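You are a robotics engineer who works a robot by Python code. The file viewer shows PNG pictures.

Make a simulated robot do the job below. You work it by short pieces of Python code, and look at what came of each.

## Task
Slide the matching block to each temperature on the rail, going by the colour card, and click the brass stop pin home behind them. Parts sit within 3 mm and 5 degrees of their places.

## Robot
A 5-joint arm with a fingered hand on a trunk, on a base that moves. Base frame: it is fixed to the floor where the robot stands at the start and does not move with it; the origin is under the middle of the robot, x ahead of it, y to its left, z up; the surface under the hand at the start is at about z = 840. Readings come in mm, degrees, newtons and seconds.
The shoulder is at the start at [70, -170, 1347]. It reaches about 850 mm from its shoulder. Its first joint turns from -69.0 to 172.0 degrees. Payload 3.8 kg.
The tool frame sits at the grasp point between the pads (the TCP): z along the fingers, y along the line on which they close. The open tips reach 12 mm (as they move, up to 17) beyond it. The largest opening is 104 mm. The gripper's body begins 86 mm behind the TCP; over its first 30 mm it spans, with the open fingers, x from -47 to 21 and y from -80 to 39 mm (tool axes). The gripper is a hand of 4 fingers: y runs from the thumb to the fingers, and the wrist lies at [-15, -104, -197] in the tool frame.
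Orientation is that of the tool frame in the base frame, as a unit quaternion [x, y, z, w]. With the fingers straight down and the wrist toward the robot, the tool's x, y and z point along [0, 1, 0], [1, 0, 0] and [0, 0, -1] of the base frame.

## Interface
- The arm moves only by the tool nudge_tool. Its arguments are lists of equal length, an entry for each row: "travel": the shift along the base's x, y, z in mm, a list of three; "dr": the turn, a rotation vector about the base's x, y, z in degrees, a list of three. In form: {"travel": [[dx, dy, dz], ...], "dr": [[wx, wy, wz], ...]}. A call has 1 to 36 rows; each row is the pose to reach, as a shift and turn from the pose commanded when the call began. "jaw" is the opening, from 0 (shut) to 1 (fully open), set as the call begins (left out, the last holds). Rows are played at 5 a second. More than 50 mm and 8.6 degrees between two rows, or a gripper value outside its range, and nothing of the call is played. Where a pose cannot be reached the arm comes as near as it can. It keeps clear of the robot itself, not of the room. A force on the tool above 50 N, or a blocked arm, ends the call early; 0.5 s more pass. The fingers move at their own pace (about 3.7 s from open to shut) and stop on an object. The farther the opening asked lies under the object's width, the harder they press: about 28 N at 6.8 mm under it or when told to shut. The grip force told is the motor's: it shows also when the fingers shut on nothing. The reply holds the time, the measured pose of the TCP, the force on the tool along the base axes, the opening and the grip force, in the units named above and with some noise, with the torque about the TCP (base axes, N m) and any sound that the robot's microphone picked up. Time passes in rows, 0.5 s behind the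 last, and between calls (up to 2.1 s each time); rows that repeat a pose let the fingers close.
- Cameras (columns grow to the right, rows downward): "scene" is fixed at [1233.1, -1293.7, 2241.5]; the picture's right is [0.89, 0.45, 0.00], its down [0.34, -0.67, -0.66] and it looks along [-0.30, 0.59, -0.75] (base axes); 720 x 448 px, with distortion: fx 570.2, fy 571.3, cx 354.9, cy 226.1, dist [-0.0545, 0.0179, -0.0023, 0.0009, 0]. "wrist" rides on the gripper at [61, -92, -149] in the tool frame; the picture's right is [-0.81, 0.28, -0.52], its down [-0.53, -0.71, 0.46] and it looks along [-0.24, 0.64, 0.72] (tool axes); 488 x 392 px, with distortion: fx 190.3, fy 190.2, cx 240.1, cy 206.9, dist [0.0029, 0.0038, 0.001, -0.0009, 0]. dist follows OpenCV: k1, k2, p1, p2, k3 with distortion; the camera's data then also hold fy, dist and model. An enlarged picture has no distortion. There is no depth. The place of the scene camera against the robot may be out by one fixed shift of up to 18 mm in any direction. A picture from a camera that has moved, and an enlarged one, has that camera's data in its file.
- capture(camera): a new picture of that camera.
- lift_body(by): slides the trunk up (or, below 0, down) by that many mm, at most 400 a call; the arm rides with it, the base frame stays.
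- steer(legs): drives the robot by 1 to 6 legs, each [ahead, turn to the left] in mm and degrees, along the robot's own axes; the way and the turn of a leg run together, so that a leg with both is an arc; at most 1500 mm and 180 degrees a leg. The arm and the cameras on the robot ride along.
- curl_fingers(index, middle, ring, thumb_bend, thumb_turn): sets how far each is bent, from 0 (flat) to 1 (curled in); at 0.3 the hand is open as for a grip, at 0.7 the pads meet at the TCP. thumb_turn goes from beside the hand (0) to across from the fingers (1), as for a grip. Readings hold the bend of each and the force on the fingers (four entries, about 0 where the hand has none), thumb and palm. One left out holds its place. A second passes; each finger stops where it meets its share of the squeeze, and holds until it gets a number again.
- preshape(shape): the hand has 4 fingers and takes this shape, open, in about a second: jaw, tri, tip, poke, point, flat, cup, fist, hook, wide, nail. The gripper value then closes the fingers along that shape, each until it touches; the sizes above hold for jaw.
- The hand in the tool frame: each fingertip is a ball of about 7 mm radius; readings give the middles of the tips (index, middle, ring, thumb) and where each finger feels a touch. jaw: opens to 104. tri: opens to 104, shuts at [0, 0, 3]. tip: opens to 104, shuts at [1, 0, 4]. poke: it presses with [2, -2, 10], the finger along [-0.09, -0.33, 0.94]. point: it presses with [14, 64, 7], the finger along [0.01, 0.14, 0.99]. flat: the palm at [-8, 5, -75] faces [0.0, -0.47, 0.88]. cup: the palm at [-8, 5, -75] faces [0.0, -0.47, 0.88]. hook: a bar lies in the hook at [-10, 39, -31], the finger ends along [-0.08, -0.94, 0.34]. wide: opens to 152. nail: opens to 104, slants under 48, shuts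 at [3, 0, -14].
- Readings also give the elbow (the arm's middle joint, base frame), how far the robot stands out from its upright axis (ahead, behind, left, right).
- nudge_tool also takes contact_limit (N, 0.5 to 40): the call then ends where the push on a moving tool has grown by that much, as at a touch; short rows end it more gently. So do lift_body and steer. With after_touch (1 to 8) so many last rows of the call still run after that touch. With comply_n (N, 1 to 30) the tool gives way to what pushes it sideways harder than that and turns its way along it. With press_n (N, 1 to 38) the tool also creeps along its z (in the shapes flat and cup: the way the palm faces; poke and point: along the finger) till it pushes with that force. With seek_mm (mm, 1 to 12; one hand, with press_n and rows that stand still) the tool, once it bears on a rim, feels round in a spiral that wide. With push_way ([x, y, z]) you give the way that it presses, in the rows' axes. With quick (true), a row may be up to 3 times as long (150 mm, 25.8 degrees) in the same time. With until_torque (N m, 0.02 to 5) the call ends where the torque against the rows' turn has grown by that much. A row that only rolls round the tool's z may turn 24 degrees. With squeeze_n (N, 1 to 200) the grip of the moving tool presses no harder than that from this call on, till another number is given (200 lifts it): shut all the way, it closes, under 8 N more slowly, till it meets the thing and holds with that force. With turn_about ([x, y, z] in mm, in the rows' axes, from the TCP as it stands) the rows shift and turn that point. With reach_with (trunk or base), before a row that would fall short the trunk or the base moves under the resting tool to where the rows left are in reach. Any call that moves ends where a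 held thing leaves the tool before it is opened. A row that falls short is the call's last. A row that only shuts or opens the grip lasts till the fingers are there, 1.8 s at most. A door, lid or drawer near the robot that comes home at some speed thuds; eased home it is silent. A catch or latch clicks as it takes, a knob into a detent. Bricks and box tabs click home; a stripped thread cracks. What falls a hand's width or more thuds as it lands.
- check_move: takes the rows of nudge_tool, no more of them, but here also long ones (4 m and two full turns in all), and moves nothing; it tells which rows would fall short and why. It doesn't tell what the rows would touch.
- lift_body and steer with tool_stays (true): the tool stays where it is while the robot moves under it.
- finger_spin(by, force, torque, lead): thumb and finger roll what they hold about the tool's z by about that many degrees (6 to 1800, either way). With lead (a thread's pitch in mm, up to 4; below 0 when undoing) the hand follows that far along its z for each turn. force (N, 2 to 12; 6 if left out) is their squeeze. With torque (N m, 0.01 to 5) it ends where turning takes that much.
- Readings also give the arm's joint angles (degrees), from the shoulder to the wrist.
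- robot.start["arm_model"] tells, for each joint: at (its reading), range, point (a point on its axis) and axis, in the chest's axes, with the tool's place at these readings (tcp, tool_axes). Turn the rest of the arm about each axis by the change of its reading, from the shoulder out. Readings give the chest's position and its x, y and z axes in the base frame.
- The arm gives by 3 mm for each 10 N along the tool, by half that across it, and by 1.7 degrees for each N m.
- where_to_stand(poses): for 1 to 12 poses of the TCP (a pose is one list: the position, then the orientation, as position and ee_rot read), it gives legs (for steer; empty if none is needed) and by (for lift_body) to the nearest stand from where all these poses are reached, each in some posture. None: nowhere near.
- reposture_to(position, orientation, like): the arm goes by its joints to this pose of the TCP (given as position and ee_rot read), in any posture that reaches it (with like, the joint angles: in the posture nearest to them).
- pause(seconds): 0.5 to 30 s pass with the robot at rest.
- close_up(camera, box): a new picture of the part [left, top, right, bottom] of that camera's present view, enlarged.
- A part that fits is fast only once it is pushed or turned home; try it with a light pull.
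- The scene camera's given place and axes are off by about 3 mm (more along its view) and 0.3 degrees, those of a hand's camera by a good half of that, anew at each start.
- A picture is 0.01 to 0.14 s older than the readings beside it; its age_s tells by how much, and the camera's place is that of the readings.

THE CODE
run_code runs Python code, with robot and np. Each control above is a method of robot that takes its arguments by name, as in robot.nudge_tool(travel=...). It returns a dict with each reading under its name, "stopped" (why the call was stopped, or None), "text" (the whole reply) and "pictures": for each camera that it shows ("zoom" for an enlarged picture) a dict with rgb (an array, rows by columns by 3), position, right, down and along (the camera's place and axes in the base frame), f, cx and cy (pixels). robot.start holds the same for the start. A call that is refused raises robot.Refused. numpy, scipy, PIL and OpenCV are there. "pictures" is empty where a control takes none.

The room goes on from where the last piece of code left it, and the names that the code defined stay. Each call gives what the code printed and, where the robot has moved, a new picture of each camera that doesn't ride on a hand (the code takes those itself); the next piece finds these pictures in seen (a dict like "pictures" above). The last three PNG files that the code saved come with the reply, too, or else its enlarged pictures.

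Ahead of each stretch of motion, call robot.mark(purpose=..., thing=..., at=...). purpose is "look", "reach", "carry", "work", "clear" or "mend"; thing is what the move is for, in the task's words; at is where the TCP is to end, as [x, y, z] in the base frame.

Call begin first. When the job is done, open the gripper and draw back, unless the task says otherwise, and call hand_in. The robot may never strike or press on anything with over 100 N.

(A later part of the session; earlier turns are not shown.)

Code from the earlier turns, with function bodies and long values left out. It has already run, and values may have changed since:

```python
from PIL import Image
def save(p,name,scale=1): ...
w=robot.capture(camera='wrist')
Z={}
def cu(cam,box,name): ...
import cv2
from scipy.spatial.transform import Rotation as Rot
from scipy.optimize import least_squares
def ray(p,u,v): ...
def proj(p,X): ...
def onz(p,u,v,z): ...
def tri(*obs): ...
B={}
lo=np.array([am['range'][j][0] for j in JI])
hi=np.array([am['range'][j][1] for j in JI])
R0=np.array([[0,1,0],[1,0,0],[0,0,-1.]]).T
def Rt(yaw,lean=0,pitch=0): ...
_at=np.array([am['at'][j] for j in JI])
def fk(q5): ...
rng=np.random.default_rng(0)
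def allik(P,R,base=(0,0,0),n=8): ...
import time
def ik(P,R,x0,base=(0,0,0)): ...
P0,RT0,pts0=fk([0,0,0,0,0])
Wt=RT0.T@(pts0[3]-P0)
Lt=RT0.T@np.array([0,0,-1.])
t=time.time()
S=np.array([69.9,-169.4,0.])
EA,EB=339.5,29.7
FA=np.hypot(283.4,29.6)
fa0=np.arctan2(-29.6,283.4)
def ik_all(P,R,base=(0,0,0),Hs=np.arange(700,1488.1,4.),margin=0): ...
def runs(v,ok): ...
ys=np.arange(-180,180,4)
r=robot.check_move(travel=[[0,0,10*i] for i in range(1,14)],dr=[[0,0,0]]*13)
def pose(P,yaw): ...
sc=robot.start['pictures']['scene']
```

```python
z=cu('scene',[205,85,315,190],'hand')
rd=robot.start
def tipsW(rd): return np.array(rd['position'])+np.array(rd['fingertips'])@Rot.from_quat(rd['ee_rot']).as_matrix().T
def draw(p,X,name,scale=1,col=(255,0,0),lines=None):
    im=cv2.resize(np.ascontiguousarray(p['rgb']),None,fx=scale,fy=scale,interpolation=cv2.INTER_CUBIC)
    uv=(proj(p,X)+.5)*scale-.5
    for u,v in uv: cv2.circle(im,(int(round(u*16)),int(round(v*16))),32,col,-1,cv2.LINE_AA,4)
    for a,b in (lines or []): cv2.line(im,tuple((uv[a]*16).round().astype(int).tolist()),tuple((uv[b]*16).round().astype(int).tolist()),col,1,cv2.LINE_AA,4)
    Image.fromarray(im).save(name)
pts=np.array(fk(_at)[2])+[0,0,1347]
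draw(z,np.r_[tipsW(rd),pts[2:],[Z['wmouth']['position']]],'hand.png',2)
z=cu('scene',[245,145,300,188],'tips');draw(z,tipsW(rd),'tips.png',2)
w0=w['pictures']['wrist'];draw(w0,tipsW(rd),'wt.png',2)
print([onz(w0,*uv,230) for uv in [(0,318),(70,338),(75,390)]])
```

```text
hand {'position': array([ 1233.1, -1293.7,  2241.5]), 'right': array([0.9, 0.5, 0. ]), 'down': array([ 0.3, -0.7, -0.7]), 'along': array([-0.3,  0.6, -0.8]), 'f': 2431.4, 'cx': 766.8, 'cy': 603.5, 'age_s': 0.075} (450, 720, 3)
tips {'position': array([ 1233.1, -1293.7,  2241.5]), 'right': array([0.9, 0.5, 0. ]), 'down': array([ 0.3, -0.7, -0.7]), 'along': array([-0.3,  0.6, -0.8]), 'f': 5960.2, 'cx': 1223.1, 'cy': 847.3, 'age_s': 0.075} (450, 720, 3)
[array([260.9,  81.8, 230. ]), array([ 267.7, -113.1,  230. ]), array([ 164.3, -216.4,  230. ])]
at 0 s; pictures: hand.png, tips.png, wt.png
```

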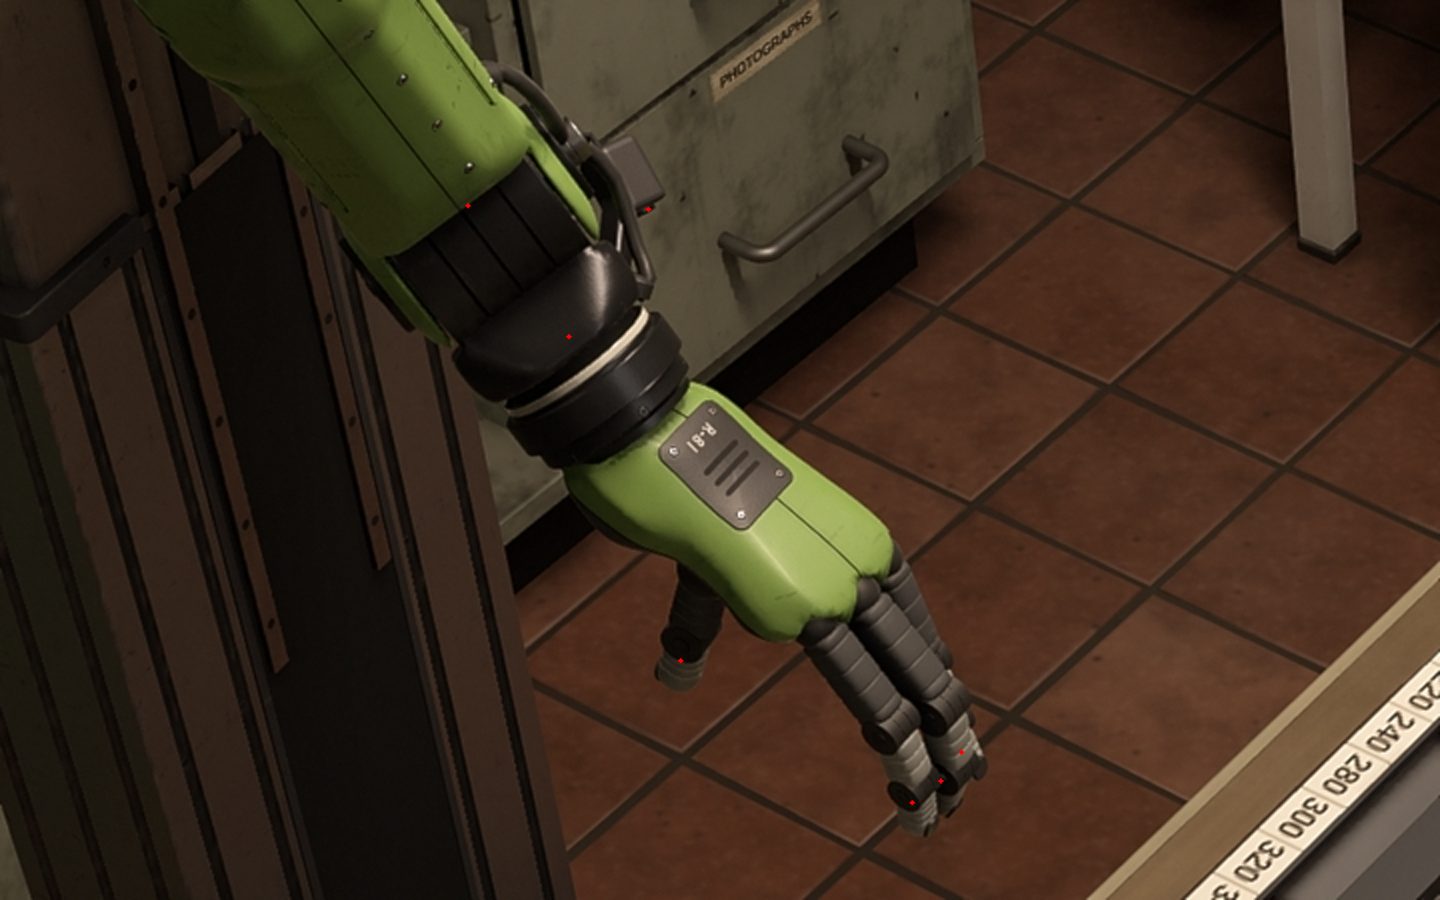

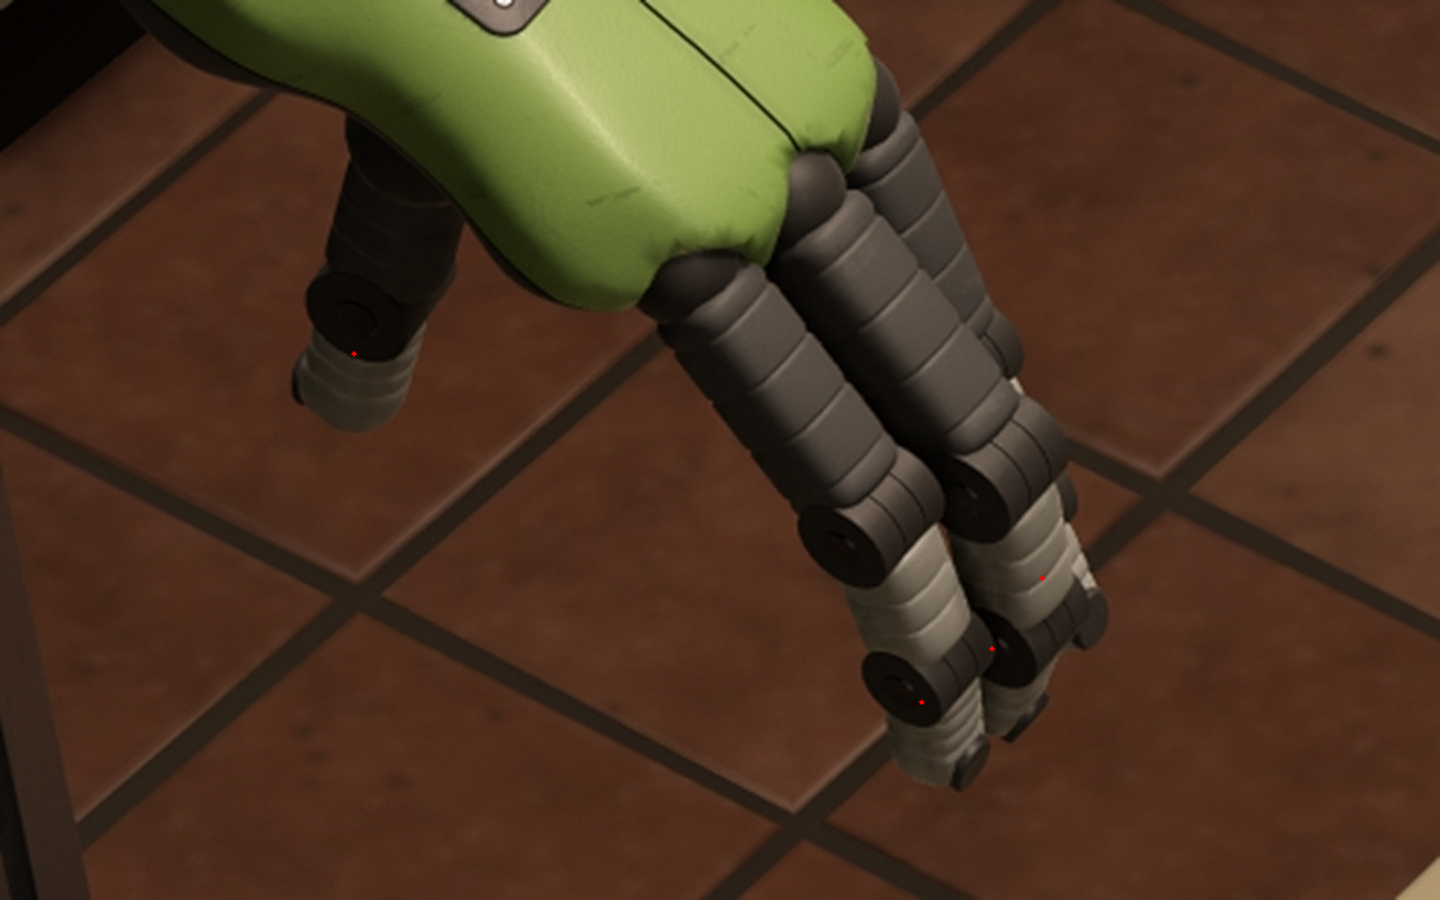

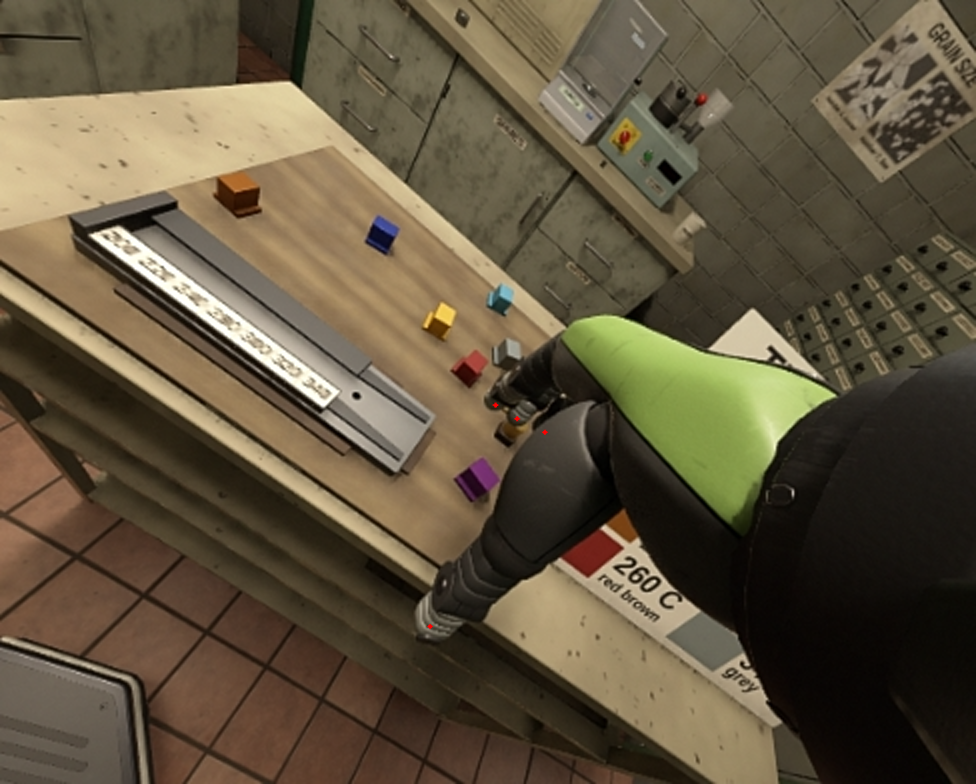

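```python
RY=-7.2
ev=np.array([-np.sin(np.radians(RY)),np.cos(np.radians(RY)),0]);eu=np.array([ev[1],-ev[0],0]);ez=np.array([0,0,1.])
hole=np.array([531.6,-166,863.])
print('lean +20 wrist offset',Rt(0,20)@Wt, 'pitch +10',Rt(0,0,10)@Wt)
Hs8=np.arange(850,1488.1,11.)
def iku(P,R,base,margin=3):
    o=[x for x in ik_all(P,R,base,Hs8,margin) if x[1]>60]
    return max(o,key=lambda x:x[1]) if o else None
opts={'straw':[(-7,0)],'gold':[(5,1),(95,0),(-85,0)],'brown':[(-12.5,1),(77.5,0)],'purple':[(-26,0),(64,1)],'blue':[(8.3,0),(98.3,1)],'cyan':[(11.5,1)],'grey':[(19.5,1),(-70.5,0)]}
leans=[0,-5,5,-10,10,-15,15,-20,-25]
def evalbase(base,verbose=False):
    pl={}
    def place(g,a):
        if (g,a) not in pl:
            R=Rt(RY+90*g,a);s=[iku(hole+ev*d+ez*28,R,base) for d in(-42,25)]
            pl[(g,a)]=None if any(x is None for x in s) else s
        return pl[(g,a)]
    res={}
    for k in ['cyan','brown','straw','blue','gold','grey','purple']:
        best=None
        for a in leans:
            if k=='straw' and a>0: continue
            if k=='grey' and a>-10: continue
            for yaw,g in opts[k]:
                p=place(g,a)
                if p is None: continue
                x=iku(B[k][0],Rt(yaw,a),base)
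                if x is None: continue
                if verbose: print(k,yaw,g,a,x.round(0),p[0].round(0),'dH',(p[1][5]-p[0][5]).round(0))
                if best is None: best=(g,a,int(p[1][5]-p[0][5]))
            if best and not verbose: break
        if best is None and not verbose: return None
        res[k]=best
    return res
t=time.time()
for th in range(0,51,10):
    for s in range(50,351,50):
        for n in (20,70,120):
            p=eu*n+ev*s;r=evalbase((p[0],p[1],th))
            if r: print(th,s,n,p[:2],list(r.values()))
print(time.time()-t)
```

```text
lean +20 wrist offset [-104.5  -81.5  180.2] pitch +10 [-68.7 -15.  212.4]
0 350 120 [162.9 332.2] [(1, -20, 25), (0, -20, -19), (0, 0, -6), (0, 0, -6), (1, -10, 29), (1, -15, 26), (0, 0, -6)]
10 250 120 [150.4 233. ] [(1, -15, 1), (0, 0, -32), (0, 0, -32), (0, 0, -32), (0, 0, -32), (1, -15, 1), (0, 0, -32)]
10 300 120 [156.7 282.6] [(1, -15, 15), (0, 0, -14), (0, 0, -14), (0, 0, -14), (0, -10, -28), (1, -15, 15), (0, 0, -14)]
10 350 120 [162.9 332.2] [(1, -20, 30), (0, 0, 1), (0, 0, 1), (0, 0, 1), (1, -20, 30), (1, -20, 30), (0, 0, 1)]
20 150 70 [ 88.2 140. ] [(1, -10, -12), (0, -5, -57), (0, 0, -60), (0, 0, -60), (0, 0, -60), (1, -10, -12), (0, 0, -60)]
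20 250 70 [100.8 239.3] [(1, -15, 11), (0, 0, -20), (0, 0, -20), (0, 0, -20), (0, -10, -43), (0, -10, -43), (0, 0, -20)]
20 300 70 [107.  288.9] [(1, -15, 26), (0, 0, -2), (0, 0, -2), (0, 0, -2), (1, -15, 26), (0, -10, -13), (0, 0, -2)]
1.8591909408569336
at 0 s; pictures: none, as the robot has not moved
```

```python
np.set_printoptions(precision=1,suppress=True,linewidth=200)
for th in range(5,36,5):
    print('th',th)
    for n in (50,70,90,110,130):
        row=[]
        for s in range(200,381,20):
            p=eu*n+ev*s;r=evalbase((p[0],p[1],th))
            row.append('   .    ' if not r else '%3d/%3d '%(r['straw'][2],r['cyan'][2]))
        print(' n%3d'%n,''.join(row))
p=eu*95+ev*300
evalbase((p[0],p[1],16),True)
```

```text
th 5
 n 50    .       .       .       .       .       .       .       .       .       .    
 n 70    .       .       .       .       .       .       .       .       .       .    
 n 90    .       .       .       .       .       .    -11/ 19    .       .       .    
 n110    .       .       .       .       .    -18/ 14 -12/ 19  -6/ 24   0/ 32   5/ 38 
 n130    .       .       .       .    -25/  5 -19/ 11 -12/ 17  -6/ 24   0/ 31   5/ 38 
th 10
 n 50    .       .       .       .       .       .       .       .       .       .    
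 n 70    .       .       .       .    -19/ 12    .       .       .       .       .    
 n 90    .       .       .    -27/  7 -20/ 13 -14/ 17  -8/ 24  -2/ 29    .       .    
 n110    .       .    -36/ -1 -28/  4 -21/  9 -14/ 15  -8/ 22  -2/ 29   3/ 35  10/ 41 
 n130    .    -46/ -7 -37/ -1 -28/  2 -20/  7 -13/ 13  -7/ 19   0/ 25   5/ 32  11/ 41 
th 15
 n 50    .       .       .       .       .       .       .       .       .       .    
 n 70    .    -35/  0 -29/  6 -23/ 12 -16/ 16 -10/ 22    .       .       .       .    
 n 90 -47/ -5 -39/ -1 -31/  3 -23/  8 -16/ 14  -9/ 20  -3/ 27   3/ 33   9/ 41    .    
 n110 -50/ -7 -40/ -2 -30/  2 -21/  6 -13/ 11  -7/ 17   0/ 23   5/ 30  11/ 38  17/ 48 
 n130    .       .       .       .       .       .       .       .     13/ 36  19/ 45 
th 20
 n 50 -38/  1 -32/  6 -25/ 11    .       .       .       .       .       .       .    
 n 70    .       .       .    -17/ 14  -9/ 20  -2/ 26    .       .       .       .    
 n 90    .       .       .       .       .       .       .     12/ 39  18/ 46    .    
 n110    .       .       .       .       .       .       .       .       .       .    
 n130    .       .       .       .       .       .       .       .       .       .    
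th 25
 n 50    .       .       .       .     -1/ 24   5/ 29  11/ 37    .       .       .    
 n 70    .       .       .       .       .       .       .       .       .       .    
 n 90    .       .       .       .       .       .       .       .       .       .    
 n110    .       .       .       .       .       .       .       .       .       .    
 n130    .       .       .       .       .       .       .       .       .       .    
th 30
 n 50    .       .       .       .       .       .       .       .       .       .    
 n 70    .       .       .       .       .       .       .       .       .       .    
 n 90    .       .       .       .       .       .       .       .       .       .    
 n110    .       .       .       .       .       .       .       .       .       .    
 n130    .       .       .       .       .       .       .       .       .       .    
th 35
 n 50    .       .       .       .       .       .       .       .       .       .    
 n 70    .       .       .       .       .       .       .       .       .       .    
 n 90    .       .       .       .       .       .       .       .       .       .    
 n110    .       .       .       .       .       .       .       .       .       .    
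 n130    .       .       .       .       .       .       .       .       .       .    
cyan 11.5 1 -15 [ -61.  117.   46.   28.  113. 1130.] [ -63.   87.   63.   56.   22. 1336.] dH 21.0
cyan 11.5 1 -20 [ -63.  118.   51.   18.  111. 1157.] [ -60.   83.   64.   53.   17. 1345.] dH 19.0
brown 77.5 0 0 [ -49.  120.   91.   36.   71. 1191.] [ -49.   67.   79.   -4.   85. 1427.] dH -7.0
brown 77.5 0 -5 [ -49.  118.   95.   29.   66. 1205.] [ -48.   66.   82.  -12.   80. 1430.] dH -13.0
brown 77.5 0 5 [ -49.  122.   88.   44.   75. 1171.] [ -50.   67.   76.    3.   89. 1422.] dH -2.0
brown 77.5 0 -10 [ -48.  115.   98.   22.   61. 1216.] [ -46.   63.   84.  -18.   75. 1434.] dH -18.0
brown 77.5 0 10 [ -48.  124.   84.   52.   80. 1146.] [ -50.   68.   73.   10.   92. 1416.] dH 3.0
brown 77.5 0 15 [ -46.  126.   80.   61.   86. 1112.] [ -49.   68.   69.   18.   95. 1408.] dH 7.0
straw -7 0 0 [ -56.   93.   51.   25.  112. 1252.] [ -49.   67.   79.   -4.   85. 1427.] dH -7.0
straw -7 0 -5 [ -58.   94.   56.   17.  110. 1266.] [ -48.   66.   82.  -12.   80. 1430.] dH -13.0
straw -7 0 -10 [ -59.   95.   60.    9.  108. 1276.] [ -46.   63.   84.  -18.   75. 1434.] dH -18.0
blue 8.3 0 0 [ -56.  118.   82.    2.  124. 1221.] [ -49.   67.   79.   -4.   85. 1427.] dH -7.0
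blue 8.3 0 -5 [ -59.  120.   84.   -4.  124. 1234.] [ -48.   66.   82.  -12.   80. 1430.] dH -13.0
blue 8.3 0 5 [ -53.  116.   80.    9.  125. 1206.] [ -50.   67.   76.    3.   89. 1422.] dH -2.0
blue 8.3 0 -10 [ -62.  123.   86.  -11.  124. 1248.] [ -46.   63.   84.  -18.   75. 1434.] dH -18.0
blue 8.3 0 10 [ -51.  114.   77.   16.  126. 1190.] [ -50.   68.   73.   10.   92. 1416.] dH 3.0
blue 8.3 0 15 [ -48.  112.   75.   23.  128. 1171.] [ -49.   68.   69.   18.   95. 1408.] dH 7.0
blue 98.3 1 -25 [-32. 126.  46.  87.  53. 893.] [ -58.   79.   64.   51.   11. 1354.] dH 18.0
gold 5 1 -15 [ -59.  103.   83.  -12.  104. 1287.] [ -63.   87.   63.   56.   22. 1336.] dH 21.0
gold 5 1 -20 [ -61.  105.   85.  -19.  103. 1288.] [ -60.   83.   64.   53.   17. 1345.] dH 19.0
gold 5 1 -25 [ -63.  107.   88.  -26.  103. 1288.] [ -58.   79.   64.   51.   11. 1354.] dH 18.0
grey -70.5 0 -10 [  58.   62.   61. -107.   32.  975.] [ -46.   63.   84.  -18.   75. 1434.] dH -18.0
grey 19.5 1 -15 [ -53.  100.   54.   26.   88. 1210.] [ -63.   87.   63.   56.   22. 1336.] dH 21.0
grey 19.5 1 -20 [ -53.   99.   59.   17.   84. 1226.] [ -60.   83.   64.   53.   17. 1345.] dH 19.0
grey 19.5 1 -25 [ -52.   97.   64.    9.   79. 1235.] [ -58.   79.   64.   51.   11. 1354.] dH 18.0
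purple -26 0 0 [ -53.   72.   67.   -2.  106. 1384.] [ -49.   67.   79.   -4.   85. 1427.] dH -7.0
purple -26 0 -5 [ -55.   75.   71.   -9.  106. 1381.] [ -48.   66.   82.  -12.   80. 1430.] dH -13.0
purple -26 0 5 [ -51.   70.   62.    6.  107. 1384.] [ -50.   67.   76.    3.   89. 1422.] dH -2.0
purple -26 0 -10 [ -58.   78.   75.  -16.  108. 1375.] [ -46.   63.   84.  -18.   75. 1434.] dH -18.0
purple -26 0 10 [ -49.   69.   58.   13.  108. 1381.] [ -50.   68.   73.   10.   92. 1416.] dH 3.0
purple 64 1 -15 [ -57.   82.   41.   67.   35. 1274.] [ -63.   87.   63.   56.   22. 1336.] dH 21.0
purple -26 0 15 [ -47.   68.   53.   21.  109. 1375.] [ -49.   68.   69.   18.   95. 1408.] dH 7.0
purple 64 1 -20 [ -54.   79.   43.   63.   29. 1294.] [ -60.   83.   64.   53.   17. 1345.] dH 19.0
purple 64 1 -25 [ -51.   76.   44.   59.   24. 1311.] [ -58.   79.   64.   51.   11. 1354.] dH 18.0
at 0 s; pictures: none, as the robot has not moved
```

```python
print(robot.capture(camera='wrist')['text'])
from matplotlib.path import Path
```

```text
taken
Traceback (most recent call last):
  File "code14", line 2, in <module>
    from matplotlib.path import Path
ModuleNotFoundError: No module named 'matplotlib'
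at 0 s; pictures: none, as the robot has not moved
```

```python
poly=np.array([(415,630),(435,570),(480,535),(500,470),(530,430),(485,405),(520,365),(570,320),(610,314),(700,350),(760,358),(835,392),(900,362),(976,345),(976,784),(815,784),(770,710),(735,625),(620,505),(520,590),(440,642)])/2
mask=np.zeros((392,488),np.uint8);cv2.fillPoly(mask,[poly.astype(np.int32)],1)
Rs=Rot.from_quat(robot.start['ee_rot']).as_matrix();Ps=np.array(robot.start['position'])
camT={k:Rs.T@(np.array(w0[k])-(Ps if k=='position' else 0)) for k in('position','right','down','along')}
def simcam(P,R):
    c={k:w0[k] for k in('f','fy','cx','cy','dist')}
    for k in camT: c[k]=R@camT[k]+(P if k=='position' else 0)
    return c
def vis(P,R,X):
    c=simcam(P,R);uv=proj(c,X);ok=((np.atleast_2d(X)-c['position'])@c['along']>0)&(uv[:,0]>0)&(uv[:,0]<487)&(uv[:,1]>0)&(uv[:,1]<391)
    return np.array([o and mask[int(v),int(u)]==0 for o,(u,v) in zip(ok,uv)]),uv
c0=np.array([505,-382,840.]);c1=np.array([650,-400,1104.])
CX=np.array([c0+(c1-c0)*a-ev*b for a in(.95,.7,.5,.3,.1) for b in np.linspace(20,400,10)])
def fkw(x,base):
    p,r,pts=fk(x[:5]);Rb=Rot.from_euler('z',base[2],degrees=True).as_matrix();o=np.array([base[0],base[1],x[5]])
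    return Rb@p+o,Rb@r,[Rb@q+o for q in pts]
p=eu*105+ev*310;BASE=(p[0],p[1],13);print(BASE)
xs=iku(B['straw'][0],Rt(-7),BASE);x0=np.r_[_at,1347];print(xs)
for f in np.arange(0.2,1.01,.1):
    x=x0+(xs-x0)*f;x[5]=1347;P,R,pts=fkw(x,(0,0,0));v,uv=vis(P,R,CX)
    print(round(f,1),P,np.hypot(*P[:2]).round(),Rot.from_matrix(R@R0.T).as_euler('ZXY',degrees=True),' '.join(''.join('#' if a else '.' for a in r) for r in v.reshape(5,10)))
```

```text
(np.float64(143.02534604295448), np.float64(294.3955678832362), 13)
[ -55.9   95.7   52.8   25.3  112.1 1240.9]
0.2 [ 468.3 -317.6 1009. ] 566.0 [-3.6  0.6 -1.1] ###....... .......... .......... ..#####... ..########
0.3 [ 487.3 -363.5 1002.5] 608.0 [-5.5  0.8 -1.4] ####...... .......... .......... #..#####.. #..#######
0.4 [ 498.1 -413.9  997.5] 648.0 [-7.5  0.9 -1.7] #####..... #......... ##........ ##..#####. ##..######
0.5 [ 499.4 -467.6  993.6] 684.0 [-9.5  0.9 -1.7] ######.... ##........ ###....... ###..##### ###..#####
0.6 [ 490.4 -523.   990.5] 717.0 [-11.6   0.9  -1.7] ########.. ####...... ###....... ####..#### #####.####
0.7 [ 470.9 -578.1  988. ] 746.0 [-13.7   0.8  -1.5] ..######## #####..... #####..... ######..## ######..##
0.8 [ 440.7 -631.   985.9] 770.0 [-15.8   0.6  -1.1] ....###### .######... #######... #######... ########..
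0.9 [ 400.4 -679.9  984.3] 789.0 [-17.9   0.3  -0.7] .....##### ...####### .#######.. .#######.. .########.
1.0 [ 350.7 -722.8  983.4] 803.0 [-20.  -0.  -0.] .......### ....###### ..######## ..######## ..########
at 0 s; pictures: none, as the robot has not moved
```

```python
best=[]
for i in range(30000):
    f=rng.uniform(.3,1);x=x0+(xs-x0)*f+rng.normal(0,1,6)*[10,15,25,20,20,0];x[5]=1347
    if (x[:5]<lo+3).any() or (x[:5]>hi-3).any(): continue
    P,R,pts=fkw(x,(0,0,0))
    if P[2]<1000 or np.hypot(*(P+R@[0,74,0])[:2])>660: continue
    v,uv=vis(P,R,CX)
    if v.mean()<.94: continue
    d=np.linalg.norm((x-x0)[:5])+np.linalg.norm((x-xs)[:5])+0.15*(np.linalg.norm(P-Ps)+np.linalg.norm(P-[350,-722,983]))
    best.append((d,x,P,R,v))
best.sort(key=lambda b:b[0])
for d,x,P,R,v in best[:6]: print(round(d),x,P,Rot.from_matrix(R@R0.T).as_euler('ZXY',degrees=True),' '.join(''.join('#' if a else '.' for a in r) for r in v.reshape(5,10)))
def rows_from(poses,Pc,Rc):
    return dict(travel=[(P-Pc).round(2).tolist() for P,R in poses],dr=[Rot.from_matrix(R@Rc.T).as_rotvec(degrees=True).round(3).tolist() for P,R in poses])
def jpath(xa,xb,base,step=38,dstep=6.5):
    for n in range(2,37):
        tt=np.arange(0,n+1)/n;ss=0.5*tt+0.5*(3*tt**2-2*tt**3)
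        ps=[fkw(xa+(xb-xa)*s,base)[:2] for s in ss]
        if all(np.linalg.norm(a[0]-b[0])<step and np.degrees(Rot.from_matrix(a[1]@b[1].T).magnitude())<dstep for a,b in zip(ps,ps[1:])): break
    return ps
xl=best[0][1];ps=jpath(x0,xl,(0,0,0));rows=rows_from(ps[1:],*ps[0]);print(len(ps),robot.check_move(**rows)['text'])
```

```text
Traceback (most recent call last):
  File "code16", line 21, in <module>
    xl=best[0][1];ps=jpath(x0,xl,(0,0,0));rows=rows_from(ps[1:],*ps[0]);print(len(ps),robot.check_move(**rows)['text'])
       ~~~~^^^
IndexError: list index out of range
at 0 s; pictures: none, as the robot has not moved
```

```python
best=[]
CX=np.array([c0+(c1-c0)*a-ev*b for a in(.92,.72,.52,.32,.12) for b in np.linspace(25,385,10)])
for i in range(60000):
    f=rng.uniform(.3,1.3);x=x0+(xs-x0)*f+rng.normal(0,1,6)*[20,25,30,30,30,0];x[5]=1347
    if (x[:5]<lo+3).any() or (x[:5]>hi-3).any(): continue
    P,R,pts=fkw(x,(0,0,0))
    if P[2]<960 or np.hypot(*(P+R@[0,74,0])[:2])>640+(min(P[2],1100)-960)*.45: continue
    v,uv=vis(P,R,CX)
    if v.mean()<.8: continue
    d=np.linalg.norm((x-x0)[:5])+np.linalg.norm((x-xs)[:5])+0.15*(np.linalg.norm(P-Ps)+np.linalg.norm(P-[350,-722,983]))+400*(1-v.mean())
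    best.append((d,x,P,R,v))
best.sort(key=lambda b:b[0])
for d,x,P,R,v in best[:10]: print(round(d),x,P,Rot.from_matrix(R@R0.T).as_euler('ZXY',degrees=True),' '.join(''.join('#' if a else '.' for a in r) for r in v.reshape(5,10)))
xl=best[0][1];ps=jpath(x0,xl,(0,0,0));rows=rows_from(ps[1:],*ps[0]);print(len(ps),robot.check_move(**rows)['text'])
```

```text
282 [ -56.2  105.   124.4  -51.6  159.4 1347. ] [ 400.9 -393.1  964.6] [-52.4  21.7   0.9] ########## ########## ########## ########## ###......#
288 [ -51.6  104.6  139.7  -53.9  155.5 1347. ] [ 377.6 -286.1 1006.4] [-44.9  27.3   7.1] ########## ########## ########## ########## ......####
301 [ -51.   100.7  123.6  -37.9  159.5 1347. ] [ 415.8 -351.6  977.7] [-52.8  31.2  10.6] ######.... ########## ########## ########## #.....####
304 [ -49.7   93.1  137.7  -79.5  151.3 1347. ] [ 367.7 -402.8 1010. ] [-60.8  21.1 -10.6] ########## ########## ########## ########## ######....
310 [ -43.9  113.5  133.7  -83.7   70.8 1347. ] [ 436.4 -463.8 1114.1] [ -2.9 -57.7 -12.4] ########## ########## ########## ########## ##########
314 [ -43.7   91.   129.2  -38.4  160.6 1347. ] [ 426.2 -311.8 1013.5] [-61.6  42.9  17.6] #####..... ########## ########## ########## ....######
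316 [ -39.4  116.   127.7  -64.3   53.3 1347. ] [ 490.7 -452.5 1126.9] [ 34.5 -62.4  10.6] ########## ########## ########## ########## ##########
322 [ -58.3  139.6  123.2  -59.2  103.7 1347. ] [ 495.7 -377.6 1032.8] [ 15.8 -39.1  -3.6] ..######## ...####### ##..###### #########. ########..
324 [ -39.9   58.9  139.8  -51.6  111.9 1347. ] [ 365.  -259.6  988.6] [-41.6  36.5   1.3] ########## ########## ########## ########## ....######
325 [ -51.    90.5  133.   -77.8  121.9 1347. ] [ 341.7 -437.3  980.4] [-45.4  -2.7 -13.5] .######### ########## #########. ########.. #######...
12 every row is in reach
fingertips at the last pose, as now bent (base frame): [[442.0, -435.0, 963.0], [430.0, -445.0, 956.0], [417.0, -456.0, 953.0], [365.0, -346.0, 963.0]]
at 0 s; pictures: scene
```

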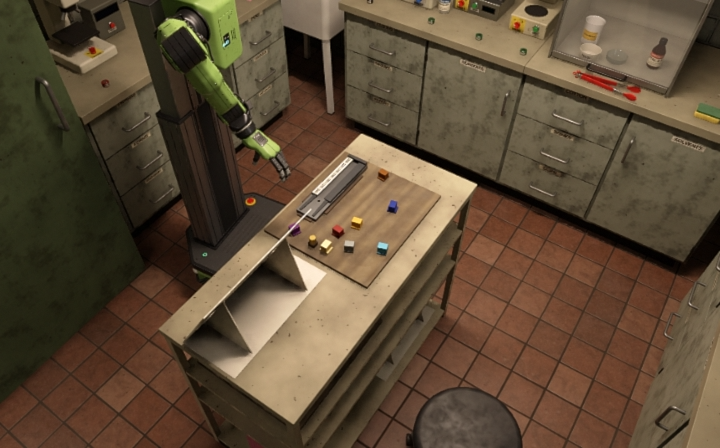

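```python
xl=np.array([-54,104,128,-54,157,1347.]);ps=jpath(x0,xl,(0,0,0));print(ps[-1][0],vis(*ps[-1],CX)[0].mean())
robot.mark(purpose='look',thing='colour card',at=ps[-1][0].round(1).tolist())
rd=robot.nudge_tool(**rows_from(ps[1:],*ps[0]));print(rd['text'],list(rd['pictures']))
print(Rot.from_matrix(ps[-1][1]).as_quat().round(4).tolist())
w1=robot.capture(camera='wrist')['pictures']['wrist'];save(w1,'w1.png',2)
cu('wrist',[100,110,360,330],'card1');
```

```text
[ 401.7 -375.4  978. ] 0.82
time: 2.7
position: [401.4, -375.4, 978.1]
ee_rot: [0.923, 0.331, 0.185, -0.068]
force: [0.2, 0.0, 0.2]
torque: [-0.01, 0.0, 0.02]
finger_gap: 103.7
gripper_force: 0.1
shape: jaw
bend: [0.3, 0.3, 0.3, 0.3, 0.97]
finger forces: [0.0, 0.0, 0.0, 0.1, 0.0, 0.0]
fingertips: [[5.5, 58.0, 3.4], [-10.4, 59.0, 3.8], [-28.3, 58.4, -0.5], [0.1, -59.3, 2.6]]
joint angles: [-53.9, 103.7, 0.0, 128.1, 0.0, -54.1, 156.8]
elbow: [153.4, -500.2, 1371.3]
joints allow a turn about the tool's z of: [0.0, 0.0]
trunk travel left (down, up): [-799.0, 141.0]
robot x, y, heading: [-2.1, 2.8, -0.1]
stands out: [456.0, 272.0, 309.0, 575.0]
chest position: [-0.5, -0.7, 1347.0]
chest axes: [[1.0, 0.0, -0.0001], [0.0, 1.0, 0.0002], [0.0001, -0.0002, 1.0]] []
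[0.9228, 0.3316, 0.1842, -0.0671]
card1 {'position': array([ 344.6, -305.4, 1137.7]), 'right': array([-0.6, -0.8,  0.2]), 'down': array([-0.7,  0.4, -0.6]), 'along': array([ 0.5, -0.5, -0.8]), 'f': 339.3, 'cx': 261.3, 'cy': 172.9, 'age_s': 0.051} (392, 488, 3)
at 3 s; pictures: scene, w1.png, card1.png
```

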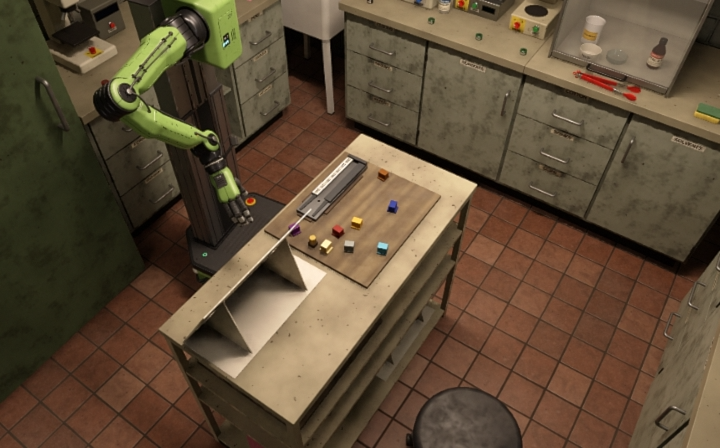

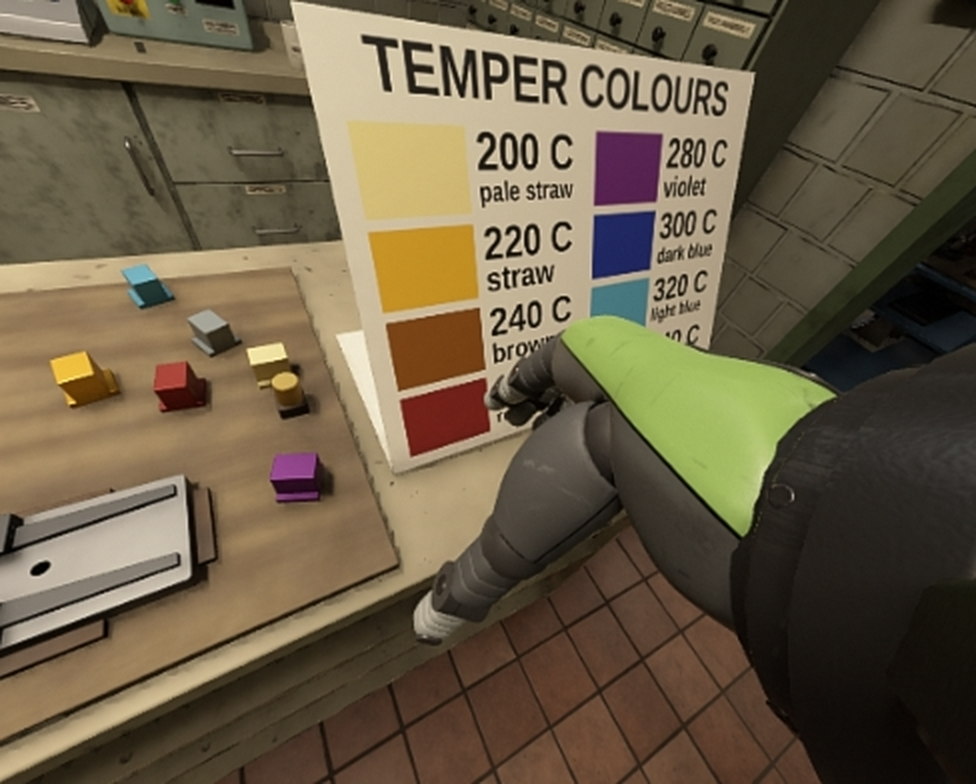

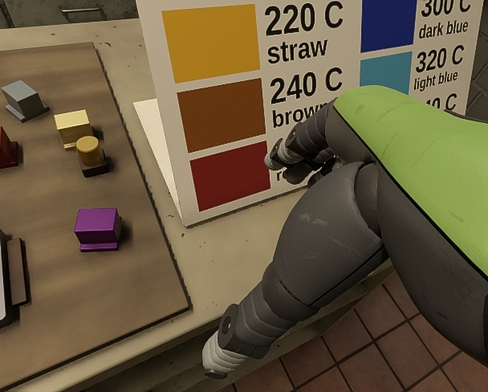

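```python
def cu2(cam,box,name,s=2):
    z=robot.close_up(camera=cam,box=box)['pictures']['zoom']; save(z,name+'.png',s); Z[name]=z; return z
cu2('wrist',[10,120,130,216],'w1b')
cu2('wrist',[85,160,200,256],'w1p')
cu2('wrist',[0,225,125,325],'w1m');print(Z['w1p']['right'].tolist(),Z['w1p']['position'].tolist())
```

```text
[-0.5565, -0.8143, 0.1649] [344.6, -305.4, 1137.7]
at 3 s; pictures: w1b.png, w1p.png, w1m.png
```

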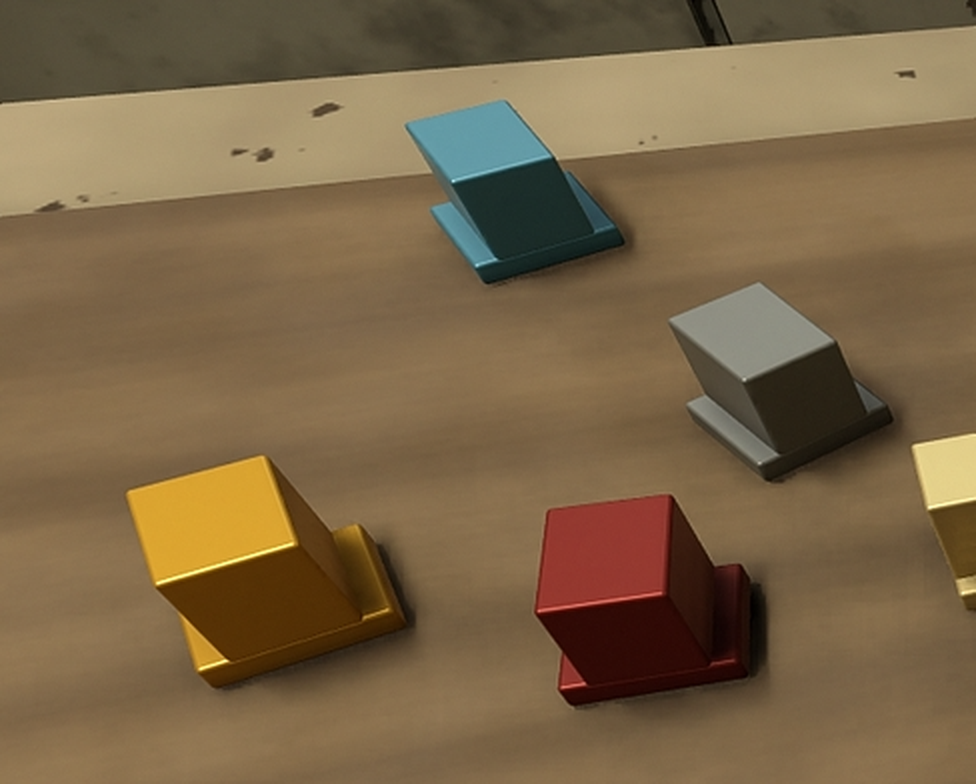

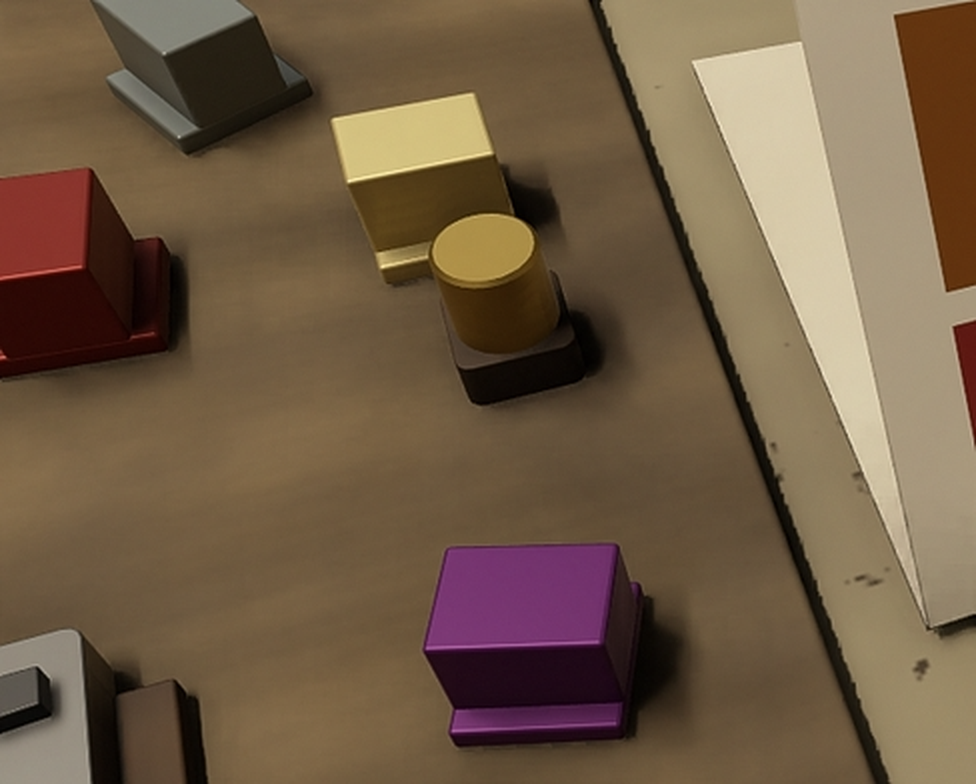

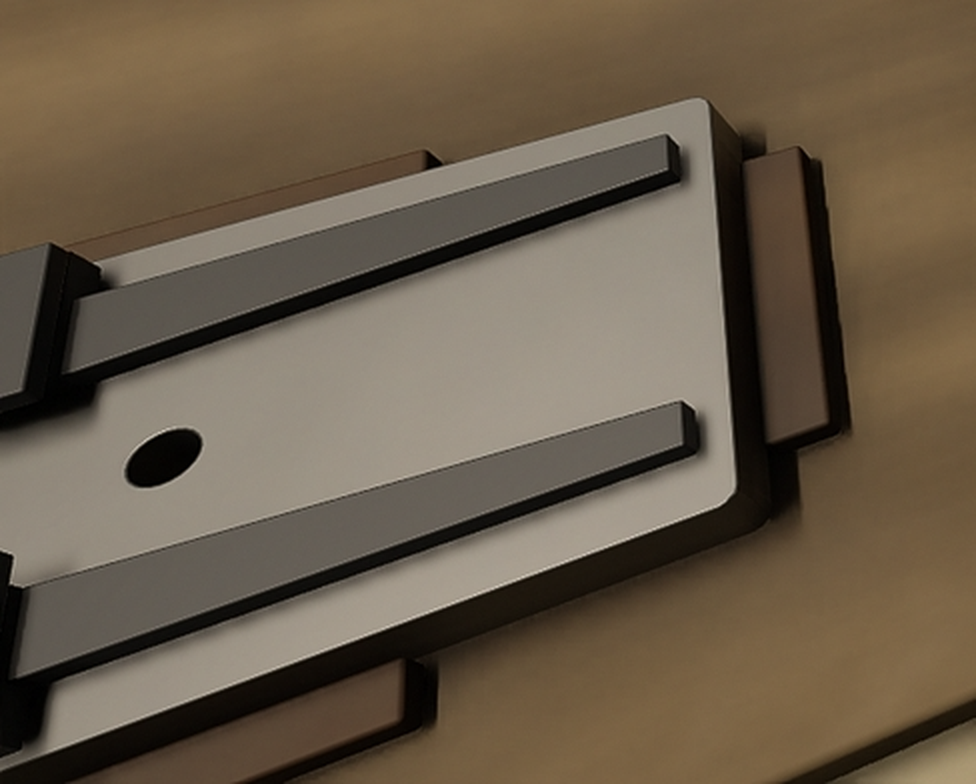

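```python
def drive(legs,p=(0,0,0)):
    x,y,h=p;out=[]
    for d,t in legs:
        for i in range(50):
            h+=t/100;x+=d/50*np.cos(np.radians(h));y+=d/50*np.sin(np.radians(h));h+=t/100;out.append((x,y,h))
    return np.array(out)
s=least_squares(lambda v:drive([[50,v[0]],[v[1],0],[90,13-v[0]]])[-1,:2]-BASE[:2],[70,200]);v=s.x
legs=[[50,round(v[0],1)],[round(v[1],1),0],[90,round(13-v[0],1)]];print(legs)
nc=np.cross(ev,(c1-c0));nc/=np.linalg.norm(nc);uc=(c1-c0)/np.linalg.norm(c1-c0);Lc=np.linalg.norm(c1-c0)
def dcard(X):
    X=np.atleast_2d(X)-c0;a=np.clip(X@uc,0,Lc);b=np.clip(X@ev,-420,0)
    return np.linalg.norm(X-a[:,None]*uc-b[:,None]*ev,axis=1)
box=np.array([[x,y,z] for x in(-47,24) for y in(-68,0,74) for z in(-129,-60,11)])
print('card clearance',min(dcard(fkw(xl,b)[0]+box@fkw(xl,b)[1].T).min() for b in drive(legs)))
robot.mark(purpose='reach',thing='pale straw block',at=fkw(xl,BASE)[0].round(1).tolist())
rd=robot.steer(legs=[[float(a),float(b)] for a,b in legs]);print(rd['text'])
w2=robot.capture(camera='wrist')['pictures']['wrist'];save(w2,'w2.png',2)
```

```text
[[50, np.float64(77.2)], [np.float64(210.3), 0], [90, np.float64(-64.2)]]
card clearance 54.420469440420966
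time: 10.6
position: [616.9, 13.7, 978.5]
ee_rot: [0.881, 0.431, 0.176, -0.087]
force: [-0.2, -0.2, -0.5]
torque: [0.04, -0.01, 0.04]
finger_gap: 103.7
gripper_force: 0.1
shape: jaw
bend: [0.3, 0.3, 0.3, 0.3, 0.97]
finger forces: [0.1, 0.0, 0.0, 0.0, 0.0, 0.1]
fingertips: [[5.5, 58.0, 3.4], [-10.4, 59.0, 3.8], [-28.3, 58.4, -0.5], [0.1, -59.3, 2.6]]
joint angles: [-53.8, 103.6, 0.0, 128.2, 0.0, -54.2, 156.6]
elbow: [399.6, -160.1, 1368.0]
trunk travel left (down, up): [-799.0, 141.0]
robot x, y, heading: [144.4, 294.8, 12.6]
stands out: [455.0, 272.0, 309.0, 575.0]
chest position: [144.3, 293.2, 1347.4]
chest axes: [[0.9758, 0.2185, -0.0004], [-0.2185, 0.9758, 0.0], [0.0004, 0.0001, 1.0]]
at 11 s; pictures: scene, w2.png
```

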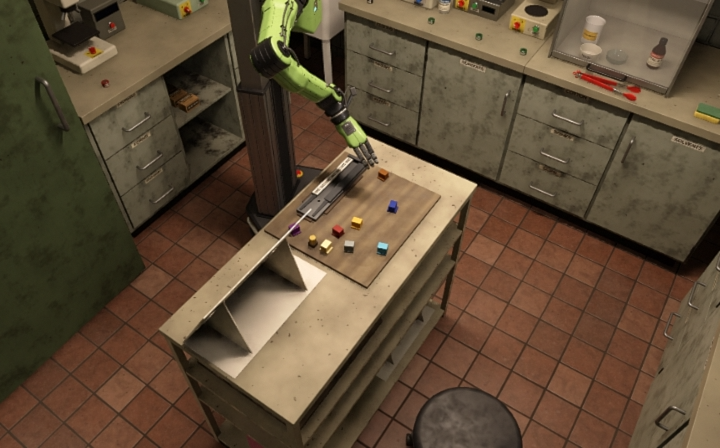

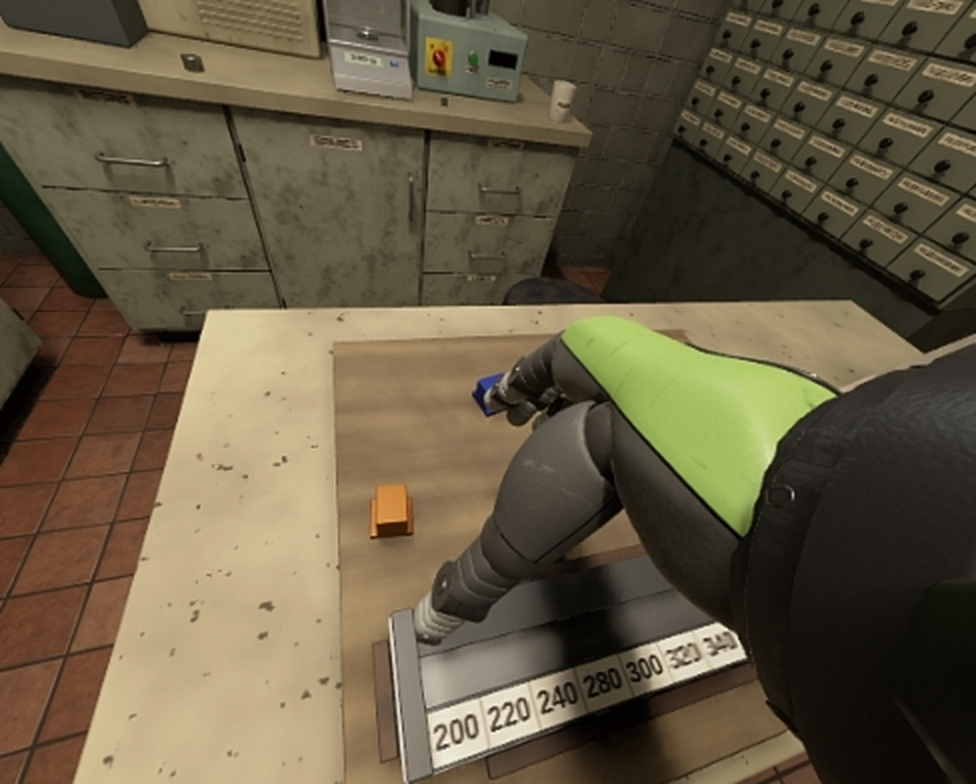

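```python
cu2('wrist',[150,215,250,295],'w2b')
cu2('wrist',[175,285,310,392],'w2e')
cu2('scene',[288,185,348,230],'mouth');
```

```text
at 11 s; pictures: w2b.png, w2e.png, mouth.png
```

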